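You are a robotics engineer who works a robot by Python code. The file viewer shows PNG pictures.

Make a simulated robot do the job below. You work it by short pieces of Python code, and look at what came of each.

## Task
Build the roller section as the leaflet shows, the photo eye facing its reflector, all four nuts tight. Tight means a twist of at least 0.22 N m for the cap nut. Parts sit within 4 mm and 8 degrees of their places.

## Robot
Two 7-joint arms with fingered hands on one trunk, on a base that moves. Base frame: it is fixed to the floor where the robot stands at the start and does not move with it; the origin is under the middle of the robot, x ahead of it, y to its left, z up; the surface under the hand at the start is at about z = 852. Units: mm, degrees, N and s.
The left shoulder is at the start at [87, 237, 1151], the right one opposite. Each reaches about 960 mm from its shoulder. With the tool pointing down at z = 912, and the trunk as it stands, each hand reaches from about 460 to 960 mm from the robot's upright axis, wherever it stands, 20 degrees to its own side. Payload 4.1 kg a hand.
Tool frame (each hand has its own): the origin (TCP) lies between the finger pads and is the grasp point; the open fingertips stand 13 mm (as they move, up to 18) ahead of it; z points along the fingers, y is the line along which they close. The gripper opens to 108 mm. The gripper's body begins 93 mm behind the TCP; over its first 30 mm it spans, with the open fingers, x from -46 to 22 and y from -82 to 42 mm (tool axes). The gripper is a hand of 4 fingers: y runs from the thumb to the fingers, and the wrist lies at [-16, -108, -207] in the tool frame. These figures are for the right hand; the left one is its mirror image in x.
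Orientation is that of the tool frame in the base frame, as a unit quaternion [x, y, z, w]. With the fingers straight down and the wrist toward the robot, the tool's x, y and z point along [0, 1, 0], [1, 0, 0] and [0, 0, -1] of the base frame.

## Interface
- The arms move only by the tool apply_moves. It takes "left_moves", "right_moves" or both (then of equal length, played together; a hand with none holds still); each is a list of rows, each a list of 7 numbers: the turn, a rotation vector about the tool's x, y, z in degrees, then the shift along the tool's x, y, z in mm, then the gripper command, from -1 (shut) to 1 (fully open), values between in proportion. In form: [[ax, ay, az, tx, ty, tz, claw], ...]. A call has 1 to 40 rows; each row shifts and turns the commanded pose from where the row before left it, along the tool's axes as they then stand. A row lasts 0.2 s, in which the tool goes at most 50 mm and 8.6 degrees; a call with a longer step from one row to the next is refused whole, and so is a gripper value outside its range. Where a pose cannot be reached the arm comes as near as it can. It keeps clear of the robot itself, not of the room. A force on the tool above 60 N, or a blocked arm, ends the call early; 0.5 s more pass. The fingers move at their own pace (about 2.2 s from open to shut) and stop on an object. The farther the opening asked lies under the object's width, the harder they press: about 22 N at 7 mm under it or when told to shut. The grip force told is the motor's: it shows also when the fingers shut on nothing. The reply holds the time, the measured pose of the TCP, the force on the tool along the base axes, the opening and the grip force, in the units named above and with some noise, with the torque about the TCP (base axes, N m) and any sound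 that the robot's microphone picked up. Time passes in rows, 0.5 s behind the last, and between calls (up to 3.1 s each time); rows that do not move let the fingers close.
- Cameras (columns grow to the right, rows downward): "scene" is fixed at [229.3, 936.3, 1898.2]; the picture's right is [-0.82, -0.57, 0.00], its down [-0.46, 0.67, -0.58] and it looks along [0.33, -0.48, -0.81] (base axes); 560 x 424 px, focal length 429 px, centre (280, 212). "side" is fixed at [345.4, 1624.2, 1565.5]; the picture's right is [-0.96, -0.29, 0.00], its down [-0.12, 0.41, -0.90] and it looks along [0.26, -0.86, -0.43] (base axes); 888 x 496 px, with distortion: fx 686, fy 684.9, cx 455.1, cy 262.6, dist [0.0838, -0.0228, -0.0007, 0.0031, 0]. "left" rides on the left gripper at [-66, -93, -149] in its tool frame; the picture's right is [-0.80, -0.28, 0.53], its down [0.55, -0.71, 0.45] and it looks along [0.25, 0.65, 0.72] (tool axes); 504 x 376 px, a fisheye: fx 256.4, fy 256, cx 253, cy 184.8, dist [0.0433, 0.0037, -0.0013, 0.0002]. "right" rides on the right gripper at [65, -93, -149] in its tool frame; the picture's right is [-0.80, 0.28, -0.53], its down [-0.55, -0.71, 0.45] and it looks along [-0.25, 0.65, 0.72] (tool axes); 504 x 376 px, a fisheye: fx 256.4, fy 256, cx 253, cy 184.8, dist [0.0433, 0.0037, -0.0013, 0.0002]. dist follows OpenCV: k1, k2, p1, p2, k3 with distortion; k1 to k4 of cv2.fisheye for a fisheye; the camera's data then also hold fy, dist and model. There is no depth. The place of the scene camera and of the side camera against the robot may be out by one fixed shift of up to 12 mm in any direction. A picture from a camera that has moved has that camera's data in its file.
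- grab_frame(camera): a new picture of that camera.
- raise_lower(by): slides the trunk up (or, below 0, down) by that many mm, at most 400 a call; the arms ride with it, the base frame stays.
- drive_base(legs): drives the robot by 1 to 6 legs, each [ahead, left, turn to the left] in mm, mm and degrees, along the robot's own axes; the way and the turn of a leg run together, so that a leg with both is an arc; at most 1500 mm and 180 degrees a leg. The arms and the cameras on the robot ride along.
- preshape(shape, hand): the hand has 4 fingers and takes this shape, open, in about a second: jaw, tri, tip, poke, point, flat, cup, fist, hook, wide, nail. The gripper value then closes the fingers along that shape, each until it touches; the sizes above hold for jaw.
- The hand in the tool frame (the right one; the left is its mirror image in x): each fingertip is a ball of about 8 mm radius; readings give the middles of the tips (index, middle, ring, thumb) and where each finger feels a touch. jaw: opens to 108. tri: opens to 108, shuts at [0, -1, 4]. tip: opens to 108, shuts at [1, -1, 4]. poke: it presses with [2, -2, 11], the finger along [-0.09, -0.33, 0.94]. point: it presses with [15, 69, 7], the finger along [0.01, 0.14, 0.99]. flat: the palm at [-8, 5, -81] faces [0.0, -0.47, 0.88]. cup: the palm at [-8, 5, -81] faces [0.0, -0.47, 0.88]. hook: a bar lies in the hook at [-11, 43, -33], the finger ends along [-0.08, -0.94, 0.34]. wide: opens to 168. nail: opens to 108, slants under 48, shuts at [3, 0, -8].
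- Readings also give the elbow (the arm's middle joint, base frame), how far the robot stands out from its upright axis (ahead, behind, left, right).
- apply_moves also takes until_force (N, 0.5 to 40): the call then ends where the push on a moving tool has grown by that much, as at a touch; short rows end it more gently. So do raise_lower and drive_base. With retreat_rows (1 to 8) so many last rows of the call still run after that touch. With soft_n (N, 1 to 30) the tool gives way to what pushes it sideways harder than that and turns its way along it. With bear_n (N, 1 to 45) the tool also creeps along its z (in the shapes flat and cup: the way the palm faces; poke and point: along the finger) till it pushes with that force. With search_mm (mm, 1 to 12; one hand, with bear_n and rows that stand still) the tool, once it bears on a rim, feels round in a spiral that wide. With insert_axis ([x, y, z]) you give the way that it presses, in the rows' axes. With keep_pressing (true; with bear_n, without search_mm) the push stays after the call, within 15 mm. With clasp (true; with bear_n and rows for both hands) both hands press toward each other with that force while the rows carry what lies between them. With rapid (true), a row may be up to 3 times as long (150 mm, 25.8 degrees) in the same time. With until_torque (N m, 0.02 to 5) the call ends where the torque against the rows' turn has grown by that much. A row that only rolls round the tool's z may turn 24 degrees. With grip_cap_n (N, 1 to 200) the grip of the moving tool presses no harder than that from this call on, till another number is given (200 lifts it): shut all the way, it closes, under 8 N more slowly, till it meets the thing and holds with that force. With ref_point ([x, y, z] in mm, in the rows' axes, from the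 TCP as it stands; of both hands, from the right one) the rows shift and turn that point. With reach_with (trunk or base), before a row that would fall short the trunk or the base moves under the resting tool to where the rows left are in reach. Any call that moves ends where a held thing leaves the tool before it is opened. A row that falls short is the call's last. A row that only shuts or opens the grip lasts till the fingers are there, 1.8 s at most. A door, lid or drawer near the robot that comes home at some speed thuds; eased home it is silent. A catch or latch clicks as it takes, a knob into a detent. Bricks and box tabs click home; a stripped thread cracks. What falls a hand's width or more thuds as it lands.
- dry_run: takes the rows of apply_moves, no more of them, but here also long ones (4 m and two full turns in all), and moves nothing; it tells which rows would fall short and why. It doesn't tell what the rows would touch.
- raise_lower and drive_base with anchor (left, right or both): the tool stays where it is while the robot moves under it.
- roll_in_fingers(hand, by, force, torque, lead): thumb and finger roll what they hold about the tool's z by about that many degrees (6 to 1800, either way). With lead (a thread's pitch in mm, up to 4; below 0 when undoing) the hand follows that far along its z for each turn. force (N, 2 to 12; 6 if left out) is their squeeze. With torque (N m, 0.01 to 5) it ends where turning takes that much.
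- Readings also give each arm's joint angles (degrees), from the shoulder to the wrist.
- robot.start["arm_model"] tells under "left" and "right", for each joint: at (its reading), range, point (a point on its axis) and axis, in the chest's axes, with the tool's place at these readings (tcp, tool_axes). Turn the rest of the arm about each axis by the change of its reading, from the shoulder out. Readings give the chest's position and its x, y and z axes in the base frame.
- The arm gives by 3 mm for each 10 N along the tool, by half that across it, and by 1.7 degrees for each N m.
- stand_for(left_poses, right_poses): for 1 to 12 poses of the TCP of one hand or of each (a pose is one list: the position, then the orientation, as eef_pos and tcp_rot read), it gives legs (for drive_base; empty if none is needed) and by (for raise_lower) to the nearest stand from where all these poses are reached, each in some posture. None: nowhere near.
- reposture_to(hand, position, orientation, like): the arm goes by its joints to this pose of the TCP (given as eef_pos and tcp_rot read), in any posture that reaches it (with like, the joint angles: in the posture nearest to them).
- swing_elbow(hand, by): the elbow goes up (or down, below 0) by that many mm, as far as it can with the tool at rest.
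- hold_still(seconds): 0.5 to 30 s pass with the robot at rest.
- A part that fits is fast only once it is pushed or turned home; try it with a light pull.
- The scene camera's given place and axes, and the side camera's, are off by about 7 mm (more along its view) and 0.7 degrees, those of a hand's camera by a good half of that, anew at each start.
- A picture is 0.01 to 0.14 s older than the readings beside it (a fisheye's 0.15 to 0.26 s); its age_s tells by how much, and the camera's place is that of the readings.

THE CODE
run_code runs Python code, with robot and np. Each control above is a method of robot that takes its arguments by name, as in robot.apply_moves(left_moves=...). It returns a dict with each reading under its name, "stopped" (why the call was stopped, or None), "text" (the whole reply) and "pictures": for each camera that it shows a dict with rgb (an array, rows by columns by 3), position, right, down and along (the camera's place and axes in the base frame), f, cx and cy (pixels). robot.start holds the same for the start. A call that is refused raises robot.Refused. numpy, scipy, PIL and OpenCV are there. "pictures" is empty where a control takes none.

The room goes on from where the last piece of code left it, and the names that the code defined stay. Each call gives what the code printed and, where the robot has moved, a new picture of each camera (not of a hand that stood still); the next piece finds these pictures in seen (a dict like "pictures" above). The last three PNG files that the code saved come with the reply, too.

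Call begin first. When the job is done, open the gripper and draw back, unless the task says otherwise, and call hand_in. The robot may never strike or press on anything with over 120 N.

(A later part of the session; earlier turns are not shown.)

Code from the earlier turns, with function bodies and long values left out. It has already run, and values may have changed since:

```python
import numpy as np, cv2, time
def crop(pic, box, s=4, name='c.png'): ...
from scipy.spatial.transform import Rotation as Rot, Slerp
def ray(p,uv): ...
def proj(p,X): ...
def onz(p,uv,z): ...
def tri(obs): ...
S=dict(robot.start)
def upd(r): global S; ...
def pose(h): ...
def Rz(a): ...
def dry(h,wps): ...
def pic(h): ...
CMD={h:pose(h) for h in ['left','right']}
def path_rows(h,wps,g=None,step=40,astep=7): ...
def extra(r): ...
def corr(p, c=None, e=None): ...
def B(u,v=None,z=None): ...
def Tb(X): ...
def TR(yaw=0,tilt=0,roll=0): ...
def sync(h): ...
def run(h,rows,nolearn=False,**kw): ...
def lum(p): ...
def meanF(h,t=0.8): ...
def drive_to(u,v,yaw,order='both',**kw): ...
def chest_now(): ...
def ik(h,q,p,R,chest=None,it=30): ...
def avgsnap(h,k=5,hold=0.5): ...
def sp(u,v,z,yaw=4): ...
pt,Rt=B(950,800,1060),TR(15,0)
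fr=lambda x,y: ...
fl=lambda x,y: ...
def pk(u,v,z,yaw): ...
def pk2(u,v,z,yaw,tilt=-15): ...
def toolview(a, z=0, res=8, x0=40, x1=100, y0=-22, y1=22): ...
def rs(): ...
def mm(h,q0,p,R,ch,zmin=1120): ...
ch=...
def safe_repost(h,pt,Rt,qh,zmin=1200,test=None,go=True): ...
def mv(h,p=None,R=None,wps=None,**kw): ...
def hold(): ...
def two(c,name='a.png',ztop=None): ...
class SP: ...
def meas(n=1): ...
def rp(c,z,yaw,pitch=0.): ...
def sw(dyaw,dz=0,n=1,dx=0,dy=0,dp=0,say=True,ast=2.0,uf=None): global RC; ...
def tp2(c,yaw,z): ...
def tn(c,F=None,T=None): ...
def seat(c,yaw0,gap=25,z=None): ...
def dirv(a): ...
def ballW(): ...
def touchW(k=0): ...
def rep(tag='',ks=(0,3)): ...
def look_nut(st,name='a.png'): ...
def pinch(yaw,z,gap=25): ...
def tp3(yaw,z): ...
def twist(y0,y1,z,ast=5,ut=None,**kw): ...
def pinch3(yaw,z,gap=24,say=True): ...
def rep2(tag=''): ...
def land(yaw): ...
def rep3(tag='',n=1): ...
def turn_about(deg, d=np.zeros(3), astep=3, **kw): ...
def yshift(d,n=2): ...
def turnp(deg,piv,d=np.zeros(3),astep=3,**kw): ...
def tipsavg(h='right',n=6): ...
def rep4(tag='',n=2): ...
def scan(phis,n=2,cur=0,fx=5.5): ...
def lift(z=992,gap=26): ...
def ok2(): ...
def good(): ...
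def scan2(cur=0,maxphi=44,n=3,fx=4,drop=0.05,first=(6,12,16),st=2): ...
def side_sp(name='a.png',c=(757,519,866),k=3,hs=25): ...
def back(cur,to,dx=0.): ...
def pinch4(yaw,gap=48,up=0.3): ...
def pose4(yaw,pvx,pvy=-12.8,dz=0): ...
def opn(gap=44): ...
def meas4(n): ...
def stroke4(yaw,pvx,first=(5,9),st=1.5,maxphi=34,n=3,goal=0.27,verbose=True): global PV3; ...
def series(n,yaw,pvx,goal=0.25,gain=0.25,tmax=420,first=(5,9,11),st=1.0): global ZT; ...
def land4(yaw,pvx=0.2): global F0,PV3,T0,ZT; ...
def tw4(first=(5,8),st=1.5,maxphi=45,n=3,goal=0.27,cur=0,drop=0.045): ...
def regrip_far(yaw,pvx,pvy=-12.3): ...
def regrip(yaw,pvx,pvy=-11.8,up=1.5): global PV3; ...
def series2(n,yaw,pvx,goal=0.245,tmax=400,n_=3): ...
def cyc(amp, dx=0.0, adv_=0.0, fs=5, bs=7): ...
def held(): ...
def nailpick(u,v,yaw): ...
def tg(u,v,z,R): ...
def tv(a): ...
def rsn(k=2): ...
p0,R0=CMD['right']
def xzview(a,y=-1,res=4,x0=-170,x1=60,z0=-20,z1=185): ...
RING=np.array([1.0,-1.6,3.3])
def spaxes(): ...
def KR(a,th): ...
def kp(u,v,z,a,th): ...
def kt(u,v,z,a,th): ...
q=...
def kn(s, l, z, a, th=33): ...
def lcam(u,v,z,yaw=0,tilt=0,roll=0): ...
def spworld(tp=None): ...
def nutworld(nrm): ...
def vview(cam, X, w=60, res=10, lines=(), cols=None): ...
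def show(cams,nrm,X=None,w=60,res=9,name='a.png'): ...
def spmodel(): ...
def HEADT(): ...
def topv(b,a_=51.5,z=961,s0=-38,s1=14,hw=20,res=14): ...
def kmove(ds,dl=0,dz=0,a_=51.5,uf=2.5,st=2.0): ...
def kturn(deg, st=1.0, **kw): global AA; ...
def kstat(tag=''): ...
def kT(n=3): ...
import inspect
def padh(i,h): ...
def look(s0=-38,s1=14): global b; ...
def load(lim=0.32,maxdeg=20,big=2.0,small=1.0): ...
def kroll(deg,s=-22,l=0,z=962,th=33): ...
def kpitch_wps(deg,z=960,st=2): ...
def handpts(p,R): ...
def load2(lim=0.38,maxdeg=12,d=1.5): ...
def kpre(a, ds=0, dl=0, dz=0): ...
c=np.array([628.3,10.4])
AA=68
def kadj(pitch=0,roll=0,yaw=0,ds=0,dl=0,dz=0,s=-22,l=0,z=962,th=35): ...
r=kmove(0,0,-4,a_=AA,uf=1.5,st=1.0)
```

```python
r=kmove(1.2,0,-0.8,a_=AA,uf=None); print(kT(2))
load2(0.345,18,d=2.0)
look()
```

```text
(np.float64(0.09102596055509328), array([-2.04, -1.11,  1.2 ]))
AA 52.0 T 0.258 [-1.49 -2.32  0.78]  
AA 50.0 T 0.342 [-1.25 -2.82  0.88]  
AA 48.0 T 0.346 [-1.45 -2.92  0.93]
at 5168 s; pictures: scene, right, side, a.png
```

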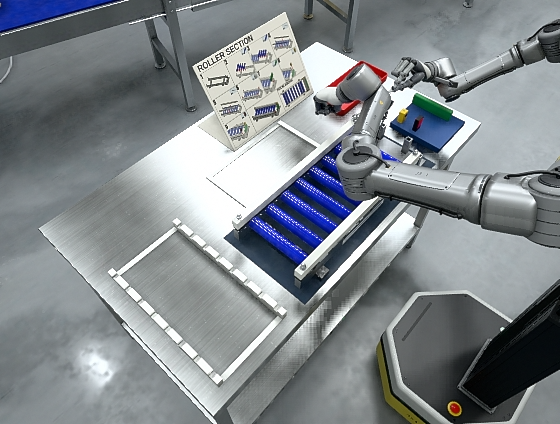

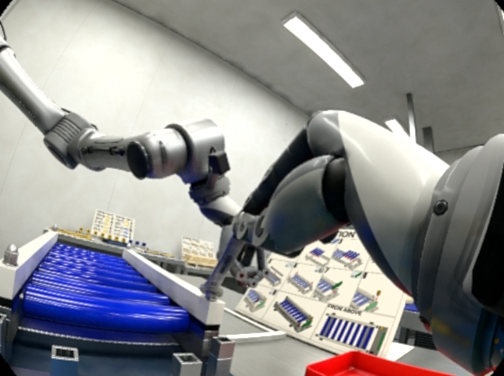

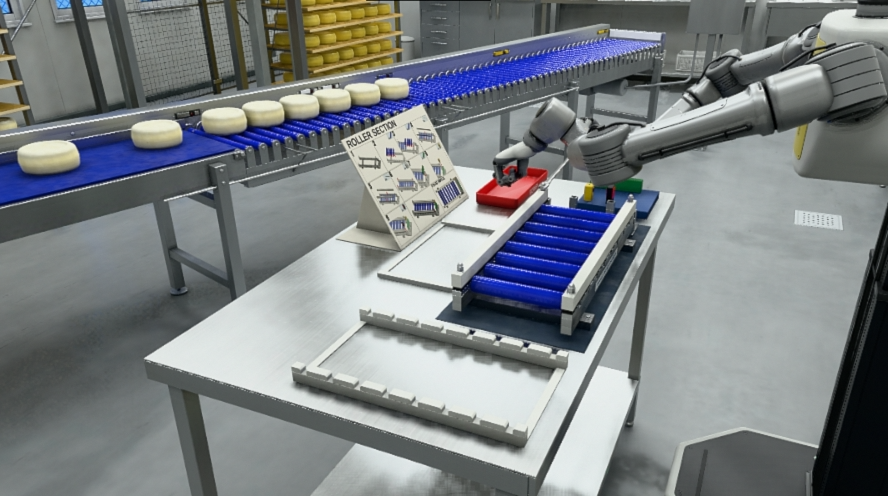

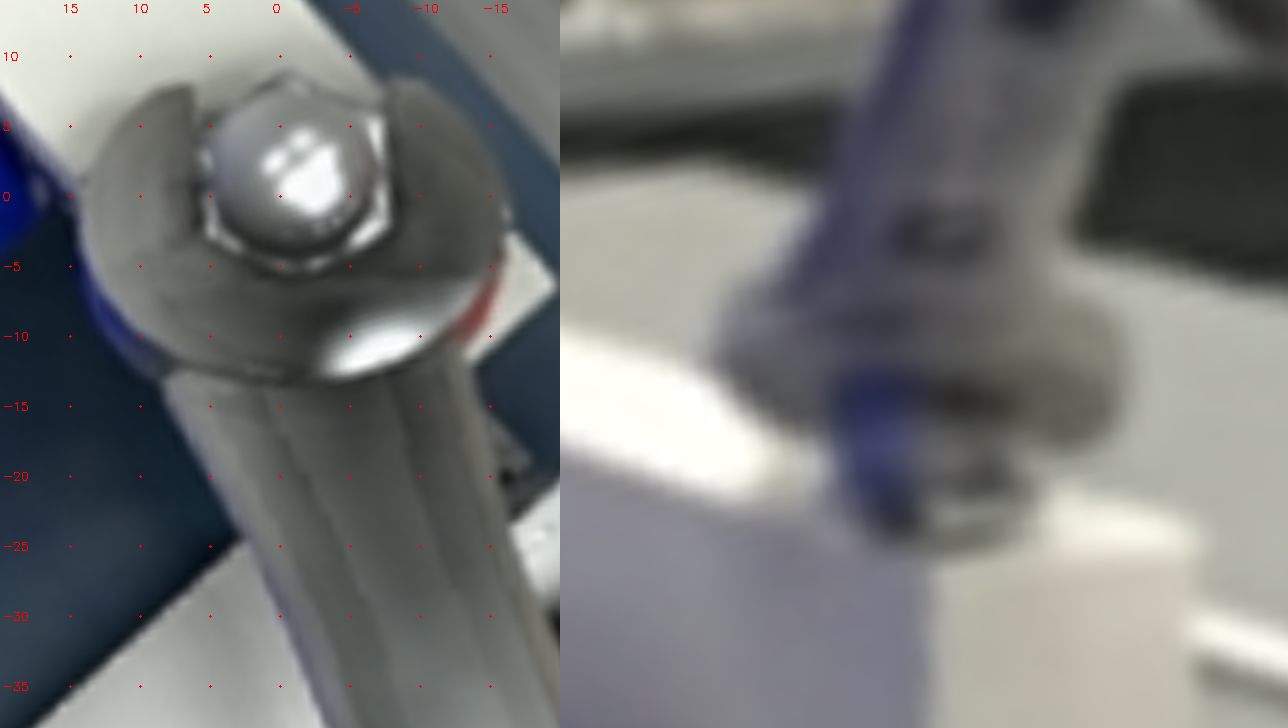

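```python
FR_DONE=(51,0.35)
r=kturn(2.8); T,F=kT(3); print(AA,T,F)
if T>0.05: r=kturn(1.0); print(AA,kT(3))
r=kmove(-9,0,3,a_=51,uf=3,st=1.5); print(r['stopped'],kT(2))
if not r['stopped']:
    r=kmove(-12,0,6,a_=51,uf=3,st=3); print(r['stopped'],kT(3),hold())
look()
```

```text
50.8 0.08445522554585803 [-0.59 -0.48  0.27]
51.8 (np.float64(0.057020818984046366), array([-1.2 , -0.47,  0.72]))
None (np.float64(-0.01894289668992918), array([-0.11,  0.09, -0.16]))
None (np.float64(0.06175118613315268), array([-0.17, -0.38, -0.02])) ([None, None, [2.0, -4.2, 2.6]], 0.0, 16.7)
at 5179 s; pictures: scene, right, side, a.png
```

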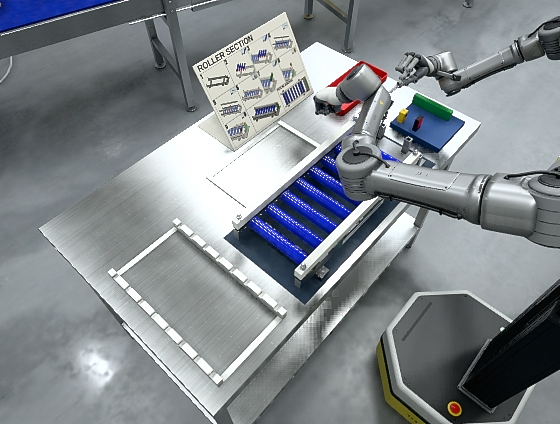

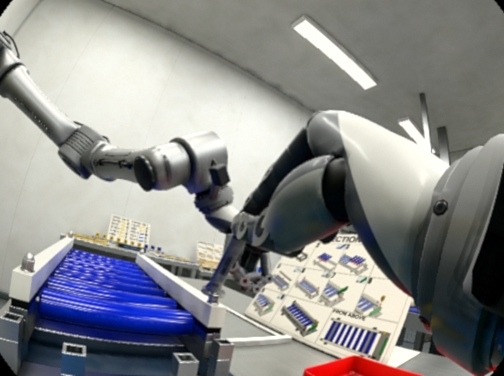

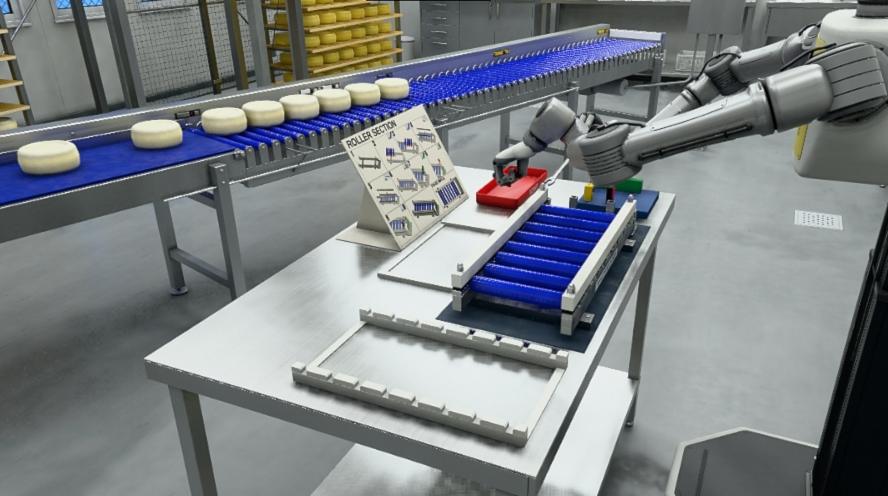

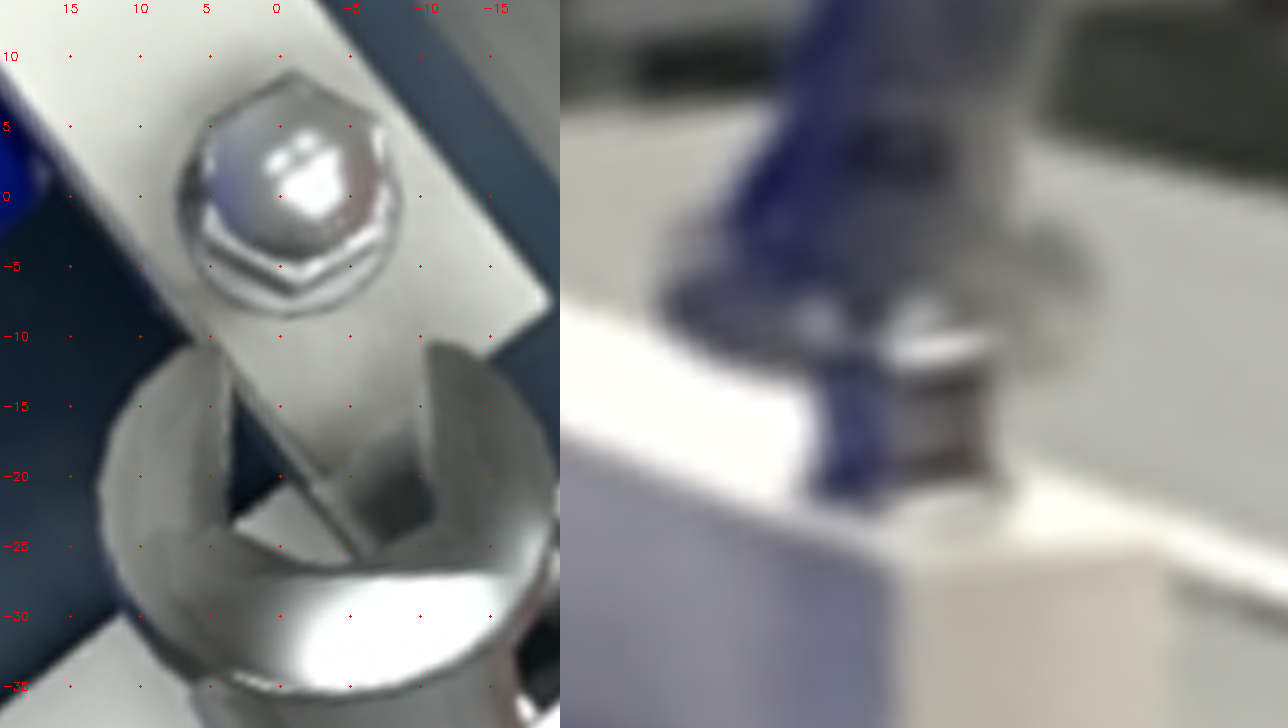

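```python
r=kmove(-3,0,55,a_=AA,uf=None,st=6)
mv('left',*lcam(c[0]-25,c[1]+30,1180))
def q7(p,R): return [float(x) for x in p]+[float(x) for x in R.as_quat()]
for t in (0,10,20):
    R=TR(5.5,-t); print(t,Tb(R.apply([0,1,0])),Tb(R.apply([0,0,1])))
```

```text
left t=5183.0 pos=[ 703.3   11.5 1031. ] eul=[-0.16 -0.01 -7.54] F=[1.1, 0.0, -0.8] T=[0.04, 0.02, 0.04] gap=0.1 gf=0.0 elb=[ 446.  351. 1215.] stop=None 
0 [1.  0.1 0. ] [ 0.  0. -1.]
10 [0.98 0.09 0.17] [ 0.17  0.02 -0.98]
20 [0.94 0.09 0.34] [ 0.34  0.03 -0.94]
at 5183 s; pictures: scene, right, left, side
```

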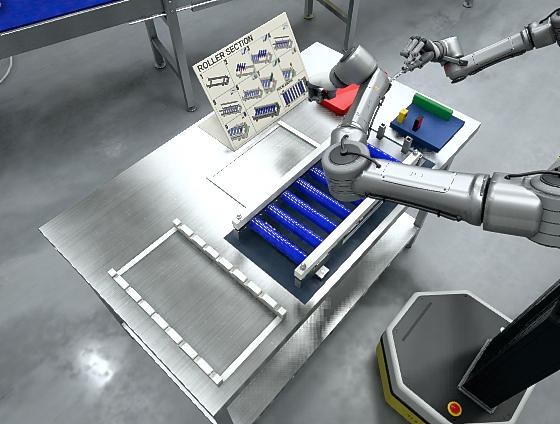

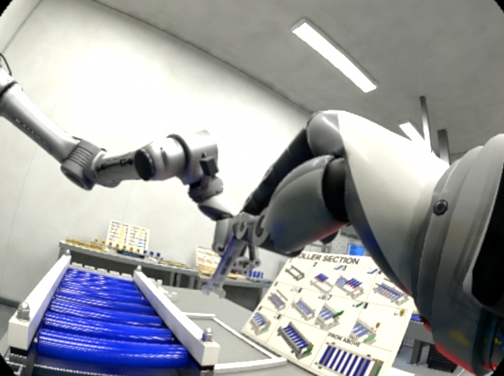

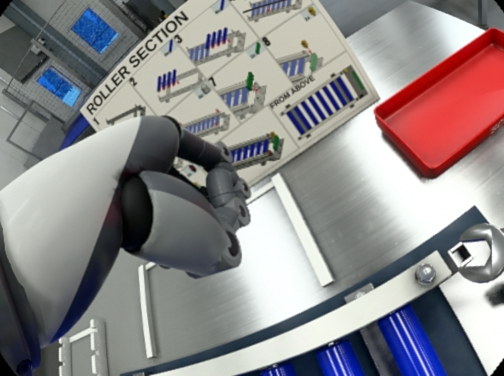

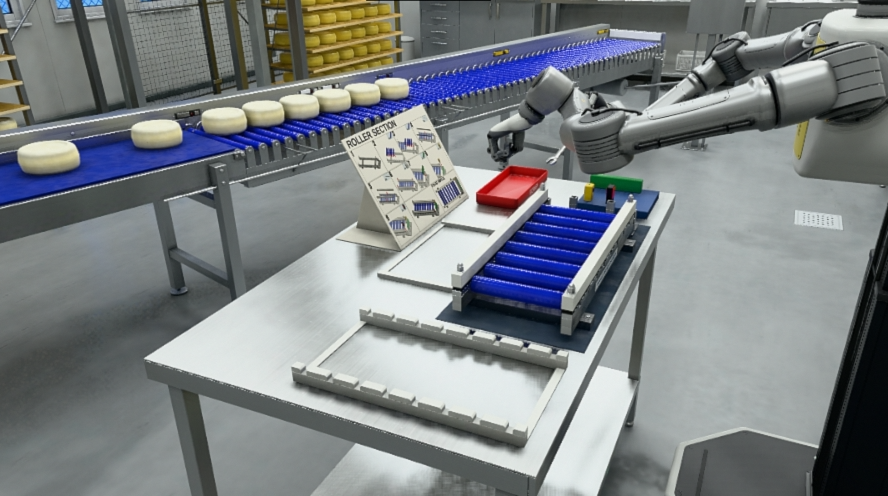

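```python
sc=seen['scene']; sd=seen['side']
for px in [(190,108),(158,66),(345,50),(88,420),(0,424),(0,200)]:
    try: print(px,Tb(onz(sc,px,0)))
    except Exception as e: print(e)
for px in [(243,318),(180,292),(100,495),(0,495),(0,350),(700,495)]:
    try: print('side',px,Tb(onz(sd,px,0)))
    except Exception as e: print(e)
print(S['stands out'],S['chest position'],S['robot x, y, heading'])
```

```text
(190, 108) [2028.58 -280.81    0.  ]
(158, 66) [2544.92 -423.53    0.  ]
(345, 50) [ 1663.41 -1487.16     0.  ]
(88, 420) [ 898.58 1235.06    0.  ]
(0, 424) [1147.96 1481.12   -0.  ]
(0, 200) [2228.85  932.39    0.  ]
side (243, 318) [2115.3  -405.31    0.  ]
side (180, 292) [2555.88 -480.69    0.  ]
side (100, 495) [1789.34  622.94    0.  ]
side (0, 495) [2064.84  739.34    0.  ]
side (0, 350) [2837.22  200.61    0.  ]
side (700, 495) [ 118.02 -134.36    0.  ]
[812.0, 289.0, 375.0, 623.0] [-37.4, 103.2, 1309.5] [-43.4, 106.3, -7.8]
at 5183 s; pictures: none, as the robot has not moved
```

```python
mv('left',B(560,380,1120),TR(0,0))
r=kmove(0,0,40,a_=AA,uf=None,st=8)
print(hold(),Tb(pose('right')[0]),Tb(S['right_elbow']),S['right_joint angles'])
drive_to(-100,900,0)
print(hold(),S['stands out'])
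```

```text
left t=5185.2 pos=[ 607.9  301.8 1120.1] eul=[-0.17  0.15 -7.54] F=[-0.3, -0.2, 0.5] T=[-0.02, 0.0, -0.03] gap=0.1 gf=0.1 elb=[ 322.  624. 1277.] stop=None 
([None, None, [2.0, -4.2, 2.6]], 0.0, 17.1) [ 568.69 -131.09 1143.5 ] [ 233.31 -456.05 1259.2 ] [53.4, 70.5, -84.3, 90.2, 38.0, 63.2, 56.6]
base [-99.77 904.39] 0.5 None 
([None, None, [2.0, -4.2, 2.6]], 0.0, 16.6) [678.0, 289.0, 631.0, 632.0]
at 5192 s; pictures: scene, right, left, side
```

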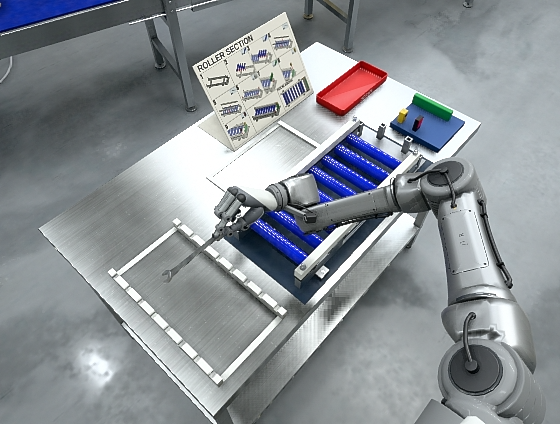

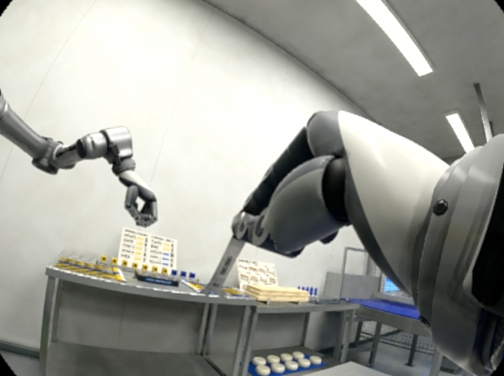

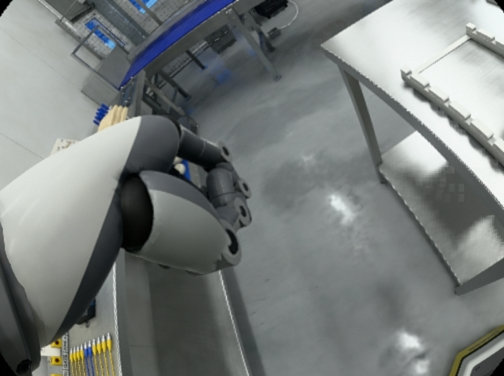

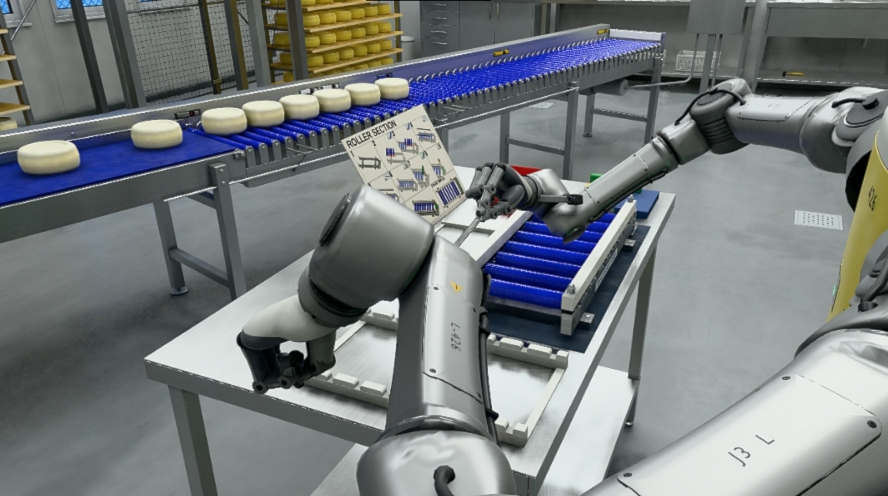

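```python
L=corr(avgsnap('left',2,0)); Rr=corr(rsn())
for px in [(118,265),(120,330),(123,372)]:
    print('top',[Tb(onz(L,px,z)).round() for z in (850,900,950)])
for px in [(222,275),(238,325),(255,372)]:
    print('shelf',[Tb(onz(L,px,z)).round() for z in (0,200,300)])
for px in [(458,290),(380,180),(322,45)]:
    print('table',[Tb(onz(L,px,z)).round() for z in (0,250,851)])
print(Tb(L['position']),Tb(Rr['position']))
for px in [(47,270),(205,300),(355,308)]:
    print('bench top R',[Tb(onz(Rr,px,z)).round() for z in (850,900,950)])
crop(L,(0,0,504,376),2.5,'a.png')
```

```text
top [array([ 831., 1791.,  850.]), array([ 782., 1710.,  900.]), array([ 733., 1629.,  950.])]
top [array([ 621., 1794.,  850.]), array([ 597., 1713.,  900.]), array([ 574., 1631.,  950.])]
top [array([ 502., 1800.,  850.]), array([ 492., 1718.,  900.]), array([ 483., 1636.,  950.])]
shelf [array([1062., 1976.,    0.]), array([ 961., 1841.,  200.]), array([ 911., 1774.,  300.])]
shelf [array([ 728., 1958.,    0.]), array([ 680., 1826.,  200.]), array([ 656., 1760.,  300.])]
shelf [array([ 445., 1940.,    0.]), array([ 442., 1810.,  200.]), array([ 441., 1746.,  300.])]
table [array([388., 880.,   0.]), array([396., 928., 250.]), array([ 414., 1044.,  851.])]
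table [array([1061.,  891.,    0.]), array([935., 937., 250.]), array([ 633., 1047.,  851.])]
table [array([2456.,  466.,    0.]), array([2054.,  596.,  250.]), array([1088.,  909.,  851.])]
[ 426.69 1122.89 1262.5 ] [ 421.36  514.87 1121.5 ]
bench top R [array([ 248., 1732.,  850.]), array([ 280., 1508.,  900.]), array([ 312., 1284.,  950.])]
bench top R [array([ 995., 1685.,  850.]), array([ 889., 1470.,  900.]), array([ 783., 1254.,  950.])]
bench top R [array([2031., 1509.,  850.]), array([1735., 1326.,  900.]), array([1438., 1143.,  950.])]
at 5192 s; pictures: a.png
```

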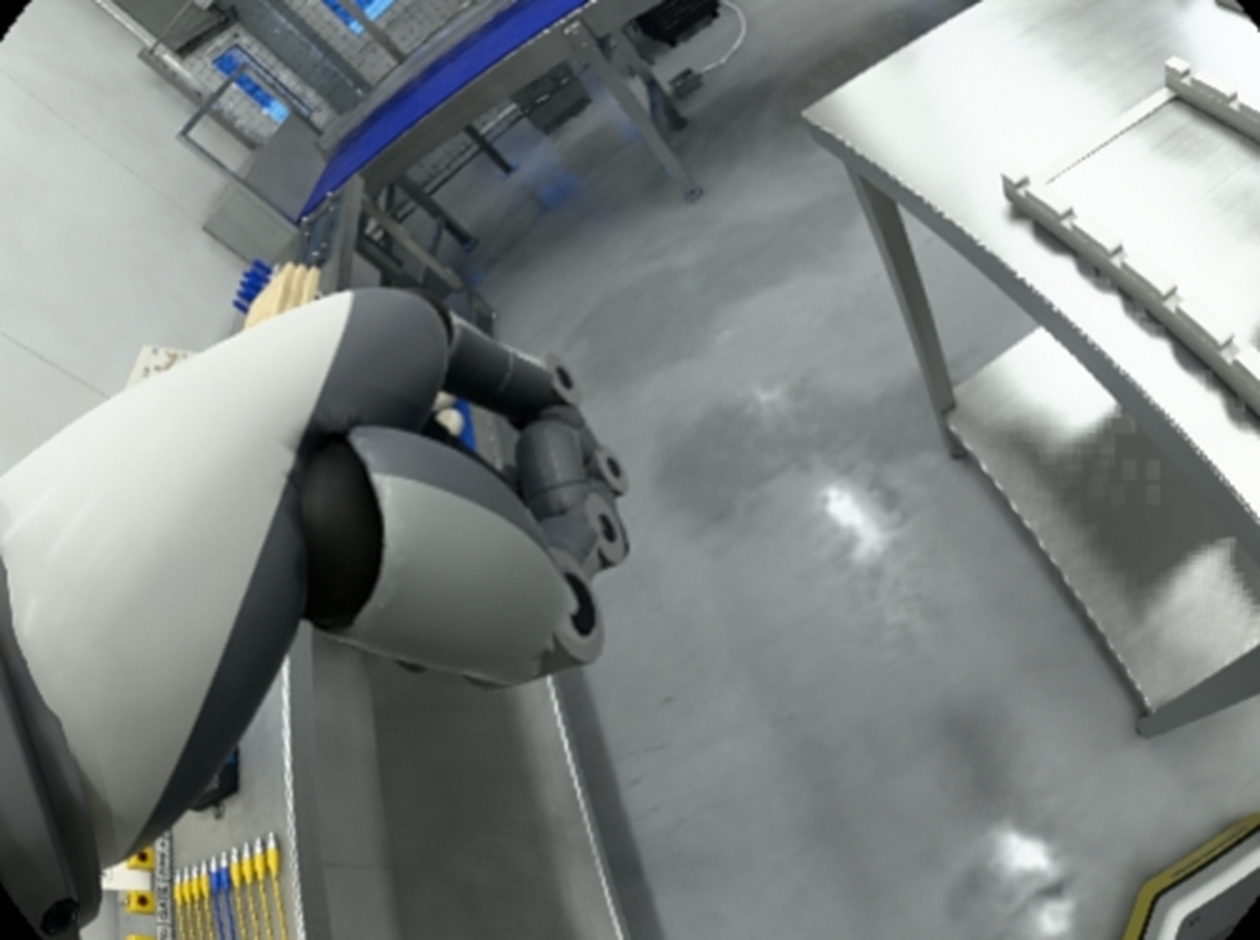

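```python
x,y,hd=S['robot x, y, heading']; b0=Tb([x,y,0])
mv('left',B(b0[0]+520,b0[1]+170,1130),TR(-15,-25))
r=upd(robot.swing_elbow(hand='left',by=-180)); sync('left'); print(Tb(S['left_elbow']),S['stands out'])
pt=B(b0[0]+630,b0[1]-430,1160); Rt=TR(5.5,0,-33)
print(dry('right',[(pt,Rt)])[:300])
# check the put-down poses from the planned stand with my own model
cp,cR=chest_now(); ch=(cp+B(380-b0[0],1265-b0[1],0),cR)
q=np.array(S['right_joint angles'],float); p0,R0=CMD['right']
from scipy.spatial.transform import Slerp
sl=Slerp([0,1],Rot.concatenate([R0,Rt]))
for s in np.linspace(0,1,11)[1:]:
    q,e,pts=ik('right',q,p0+(pt-p0)*s,sl(s))
print(q.round(),e)
for p,R in [(B(1020,700,1000),TR(5.5,0,-33)),(B(1025,729,900),TR(5.5,0,-20)),(B(1025,729,865),TR(5.5,0,-10)),(B(1025,729,865),TR(5.5,20,-10))]:
    q,e,pts=ik('right',q,p,R,ch,60); print(q.round(),round(e,4),Tb(pts[3]).round())
```

```text
Traceback (most recent call last):
  File "code382", line 2, in <module>
    mv('left',B(b0[0]+520,b0[1]+170,1130),TR(-15,-25))
    ~~^^^^^^^^^^^^^^^^^^^^^^^^^^^^^^^^^^^^^^^^^^^^^^^^
  File "code231", line 3, in mv
    if not t.startswith('every'): raise RuntimeError(t[:300])
                                  ^^^^^^^^^^^^^^^^^^^^^^^^^^^
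RuntimeError: left hand would fall short: row 2 (row 2: the arm would meet the robot's body; short by 21.0 mm and 4.0 degrees; another posture of the arm reaches the last pose; with reach_with the robot looks for a place from which the rows are in reach)
left fingertips at the last pose, as now bent (base frame):
at 5192 s; pictures: scene, side
```

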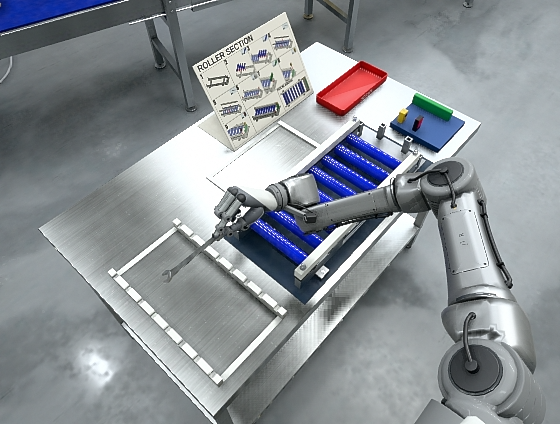

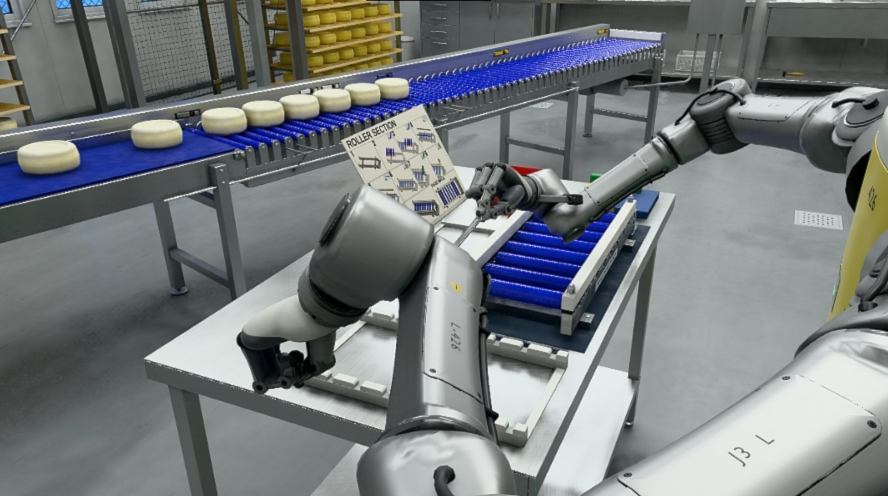

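```python
for cand in [(B(b0[0]+680,b0[1]+200,1120),TR(-10,-35)),(B(b0[0]+740,b0[1]+200,1120),TR(-10,-35)),(B(b0[0]+720,b0[1]+230,1120),TR(-10,-20))]:
    t=dry('left',[cand]); print(t[:80])
    if t.startswith('every'): mv('left',*cand); break
r=upd(robot.swing_elbow(hand='left',by=-180)); sync('left'); print(Tb(S['left_elbow']),S['stands out'])
pt=B(b0[0]+630,b0[1]-430,1160); Rt=TR(5.5,0,-33)
print(dry('right',[(pt,Rt)])[:300])
cp,cR=chest_now(); ch=(cp+B(380-b0[0],1265-b0[1],0),cR)
q=np.array(S['right_joint angles'],float); p0,R0=CMD['right']
from scipy.spatial.transform import Slerp
sl=Slerp([0,1],Rot.concatenate([R0,Rt]))
for s in np.linspace(0,1,11)[1:]:
    q,e,pts=ik('right',q,p0+(pt-p0)*s,sl(s))
print(q.round(),e)
for p,R in [(B(1020,700,1000),TR(5.5,0,-33)),(B(1025,729,900),TR(5.5,0,-20)),(B(1025,729,865),TR(5.5,0,-10)),(B(1025,729,865),TR(5.5,20,-10))]:
    q,e,pts=ik('right',q,p,R,ch,60); print(q.round(),round(e,4),Tb(pts[3]).round())
```

```text
every row is in reach
left fingertips at the last pose, as now bent (base frame)
left t=5194.2 pos=[ 722.6 1018.1 1121. ] eul=[  0.11 -34.96 -17.69] F=[0.3, 0.2, 0.5] T=[0.01, 0.01, 0.02] gap=0.1 gf=0.0 elb=[ 380. 1394. 1166.] stop=None 
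[ 156.8 1252.5  987.8] [713.0, 289.0, 417.0, 633.0]
every row is in reach
right fingertips at the last pose, as now bent (base frame): [[592.0, 400.0, 1155.0], [588.0, 427.0, 1219.0], [585.0, 416.0, 1235.0], [585.0, 401.0, 1158.0]]
[ 78.  85. -85. 124.  42. -75.  53.] 2.7740580448410823e-08
[ 59.  85. -91. 104.  23. -49.  58.] 0.0 [ 618.  676. 1332.]
[ 52.  77. -91.  94.  22. -35.  66.] 0.0 [ 637.  686. 1279.]
[ 49.  76. -91.  87.  28. -22.  66.] 0.0 [ 638.  689. 1264.]
[  74.   66. -117.   79.   82.  -30.   30.] 0.0 [ 728.  746. 1316.]
at 5196 s; pictures: scene, left, side
```

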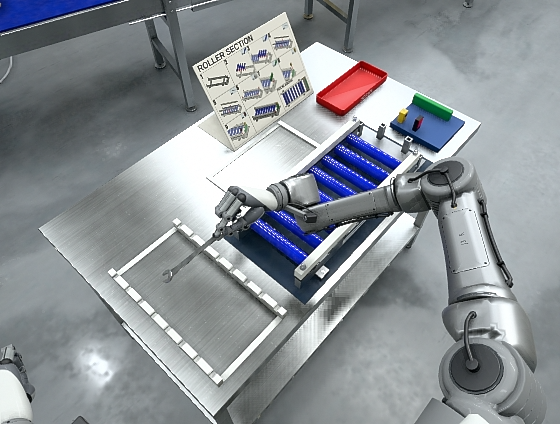

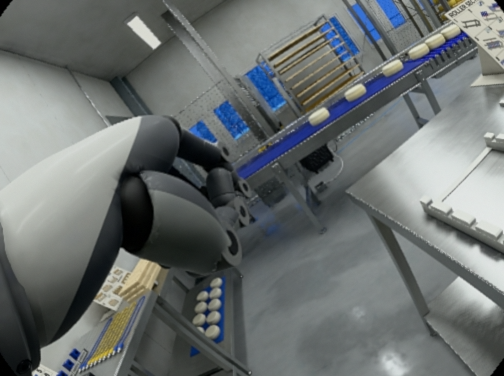

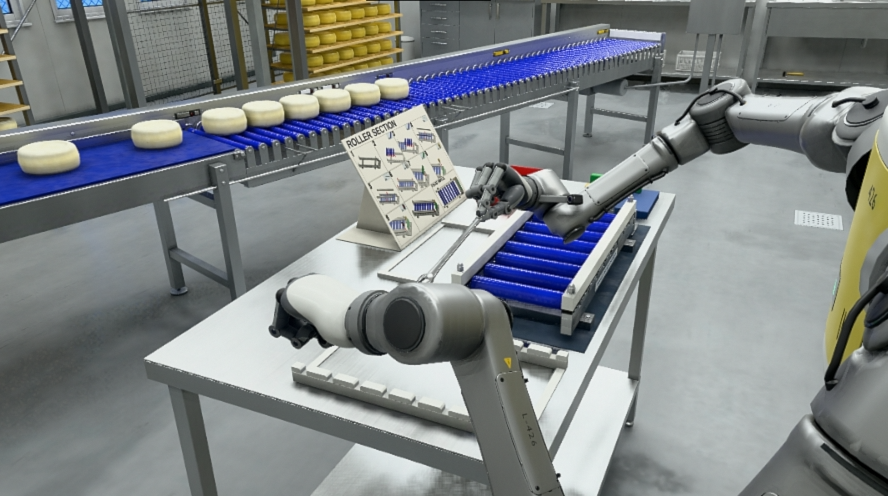

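```python
drive_to(-100,1265,0)
x,y,hd=S['robot x, y, heading']; b0=Tb([x,y,0])
pt=B(b0[0]+670,b0[1]-500,1120); Rt=TR(5.5,0,-25)
mv('right',pt,Rt,step=15,astep=3)
print(hold(),S['right_joint angles'],Tb(S['right_elbow']),S['stands out'])
```

```text
base [-102.51 1267.19] 0.3 None 
right t=5207.4 pos=[ 665.3  683.2 1119.8] eul=[-25.    -0.07  -1.81] F=[1.0, 0.1, -0.6] T=[0.03, -0.04, 0.0] gap=0.0 gf=16.8 elb=[ 254.  690. 1462.] stop=None 
([None, None, [2.0, -4.2, 2.6]], 0.0, 16.8) [106.0, 84.6, -130.1, 110.3, 44.4, -42.8, 60.1] [ 159.4   717.53 1462.3 ] [713.0, 289.0, 417.0, 637.0]
at 5207 s; pictures: scene, right, left, side
```

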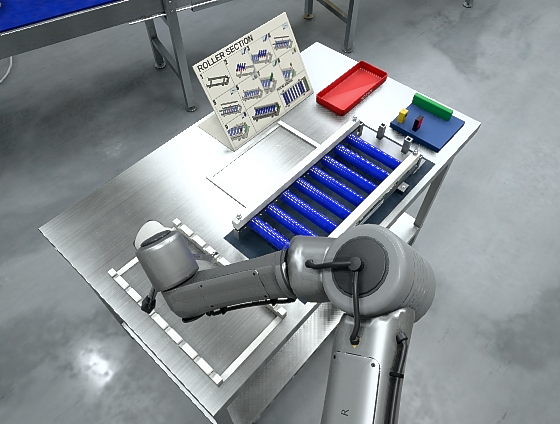

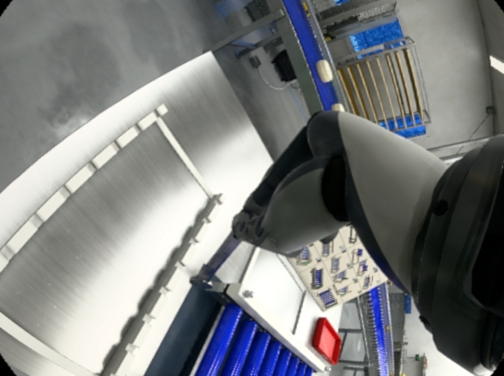

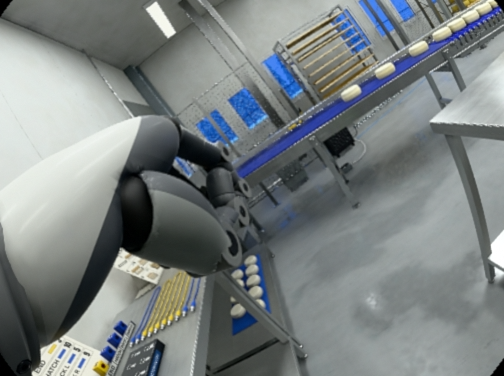

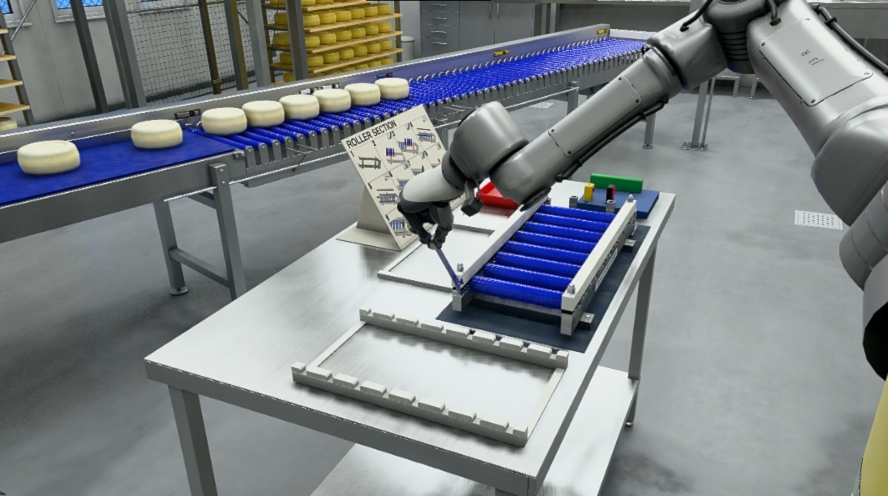

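```python
r=upd(robot.swing_elbow(hand='right',by=-90)); sync('right')
drive_to(370,1265,0)
print(hold(),S['right_joint angles'],Tb(S['right_elbow']),Tb(pose('right')[0]))
a=rsn(3); sd=robot.grab_frame(camera='side')['pictures']['side']
p,R=pose('right')
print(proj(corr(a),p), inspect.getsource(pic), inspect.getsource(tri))
crop(a,(150,190,290,330),6,'a.png')
```

```text
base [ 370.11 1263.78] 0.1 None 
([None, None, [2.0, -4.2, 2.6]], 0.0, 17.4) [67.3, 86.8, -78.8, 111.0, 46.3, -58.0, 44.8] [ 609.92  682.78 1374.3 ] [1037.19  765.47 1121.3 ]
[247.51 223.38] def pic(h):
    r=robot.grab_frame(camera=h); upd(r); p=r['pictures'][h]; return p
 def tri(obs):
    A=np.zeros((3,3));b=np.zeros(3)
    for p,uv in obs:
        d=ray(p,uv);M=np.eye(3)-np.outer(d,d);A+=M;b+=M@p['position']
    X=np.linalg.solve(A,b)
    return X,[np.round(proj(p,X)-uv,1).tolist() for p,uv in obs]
at 5213 s; pictures: scene, right, left, side, a.png
```

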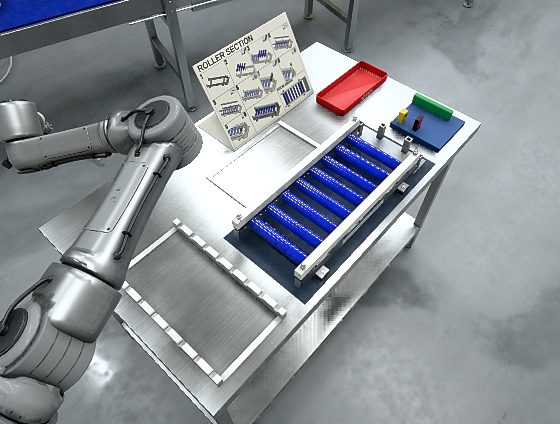

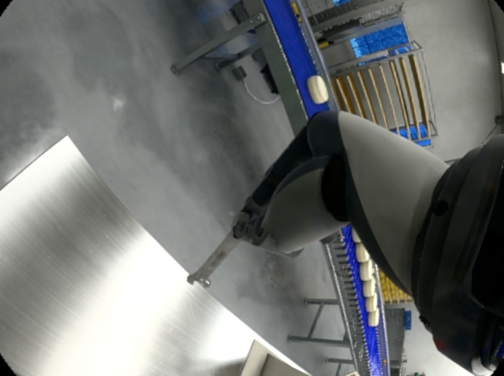

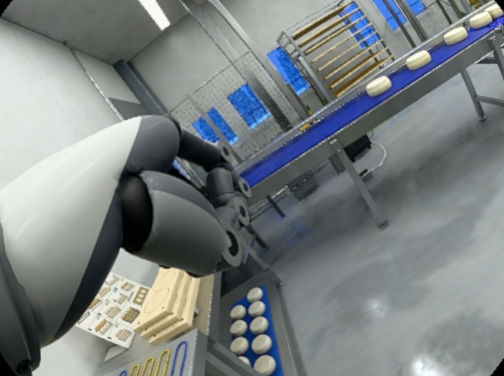

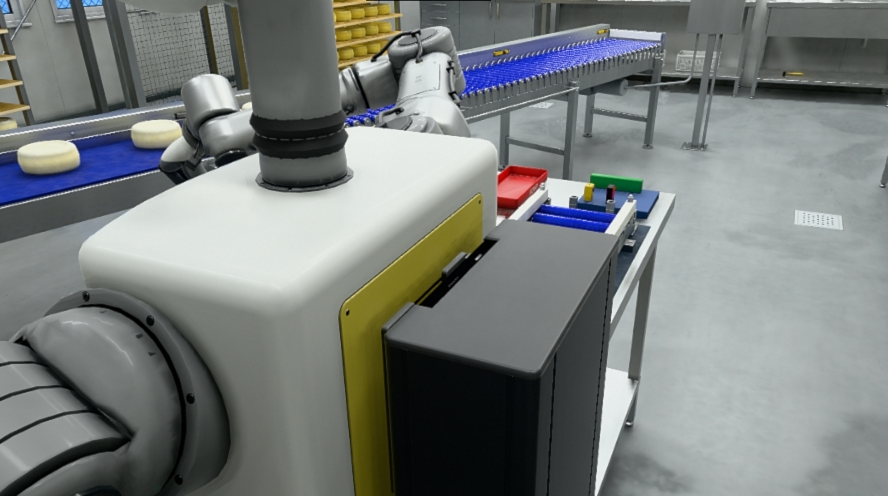

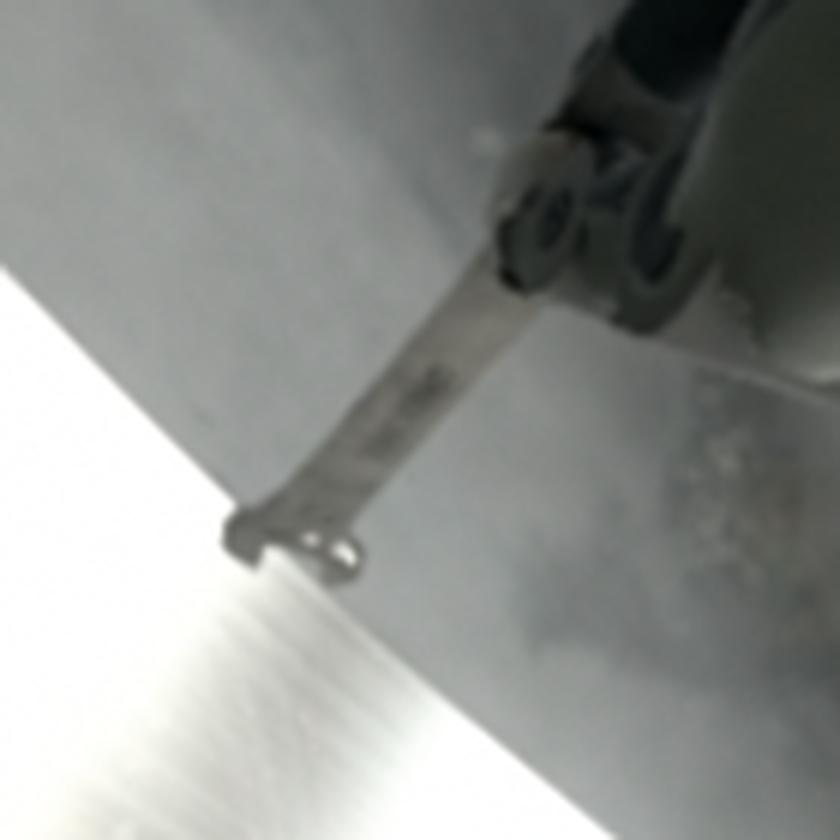

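```python
def headfrom(a,px,L=150):
    cc=corr(a); p,R=a['tp']; d=ray(cc,px); d=d/np.linalg.norm(d); o=cc['position']; rc=p+R.apply(RING)
    b_=d@(o-rc); t=-b_+np.sqrt(b_*b_-((o-rc)@(o-rc)-L*L)); X=o+d*t
    return X,R.inv().apply(X-p)
X,Xt=headfrom(a,(198.3,282)); print(Tb(X),Xt)
for cand in [(B(1130,1000,1010),TR(-70,-20)),(B(1130,1020,1010),TR(-55,-20)),(B(1100,1020,1030),TR(-45,-10))]:
    t=dry('left',[cand]); print(t[:160])
    p_,R_=cand; cp_=p_+R_.apply([-66,-93,-149]); print(Tb(cp_), R_.inv().apply(B(1040,690,865)-cp_))
```

```text
[1032.62  677.35  996.07] [-26.12 -13.82 150.32]
every row is in reach
left fingertips at the last pose, as now bent (base frame): [[1245.0, 837.0, 1032.0], [1256.0, 869.0, 1066.0], [1272.0, 879.0, 1070.0], [1
[1020.66 1107.44 1118.21] [-124.6   288.22  374.36]
every row is in reach
left fingertips at the last pose, as now bent (base frame): [[1249.0, 855.0, 1032.0], [1251.0, 889.0, 1066.0], [1264.0, 902.0, 1070.0], [1
[ 996.58 1095.48 1118.21] [-197.    248.92  360.05]
every row is in reach
left fingertips at the last pose, as now bent (base frame): [[1222.0, 855.0, 1052.0], [1223.0, 884.0, 1090.0], [1233.0, 899.0, 1095.0], [1
[ 970.27 1056.39 1160.59] [-209.77  252.37  344.65]
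at 5213 s; pictures: scene, side
```

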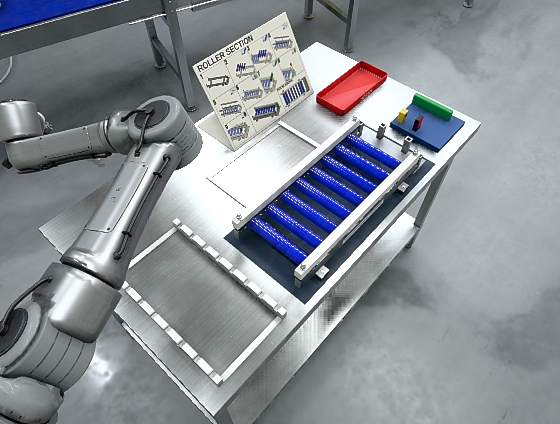

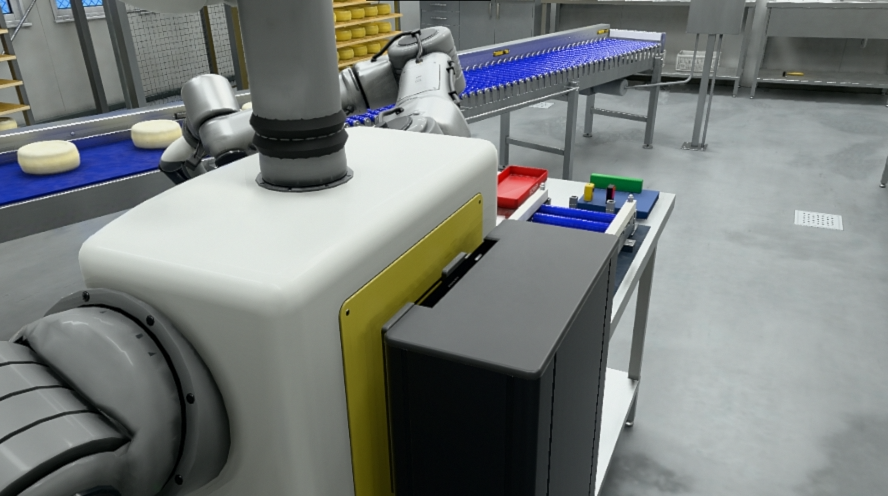

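```python
for cand in [(B(1160,1000,960),TR(-62,-40)),(B(1130,1000,1010),TR(-70,-20))]:
    t=dry('left',[cand]); print(t[:60])
    if t.startswith('every'): mv('left',*cand); break
HT=Xt.copy()
R1=TR(8,0,-35); H=np.array([1031,579,864.])
p1=B(*H)-R1.apply(HT)
mv('right',p1+[0,0,60],R1,step=15,astep=3)
mv('right',p1+[0,0,14],R1,step=8)
a=rsn(2); crop(a,(130,190,290,330),5,'a.png')
print(Tb(pose('right')[0]),hold(),meanF('right',0.5))
```

```text
left hand would fall short: row 6 (row 6: the arm is stretch
every row is in reach
left fingertips at the last pose, as n
left t=5216.7 pos=[1255.3  838.2 1010.6] eul=[  0.16 -20.17 -77.79] F=[0.1, 0.2, 0.3] T=[0.02, 0.01, 0.02] gap=0.1 gf=0.0 elb=[ 976. 1238. 1225.] stop=None 
right t=5219.0 pos=[1112.5  543.8 1030.7] eul=[-34.9   -0.24   0.33] F=[-0.1, 0.4, -1.1] T=[0.04, 0.01, 0.01] gap=0.0 gf=16.9 elb=[ 684.  590. 1329.] stop=None 
right t=5221.4 pos=[1111.8  541.8  985. ] eul=[-34.9   -0.24   0.33] F=[0.2, -0.5, -0.9] T=[0.03, -0.01, 0.01] gap=0.0 gf=16.8 elb=[ 691.  589. 1309.] stop=None 
[1029.18  685.88  985.  ] ([None, None, [2.0, -4.2, 2.6]], 0.0, 16.8) [-0.16 -0.34 -0.63]
at 5222 s; pictures: scene, right, left, side, a.png
```

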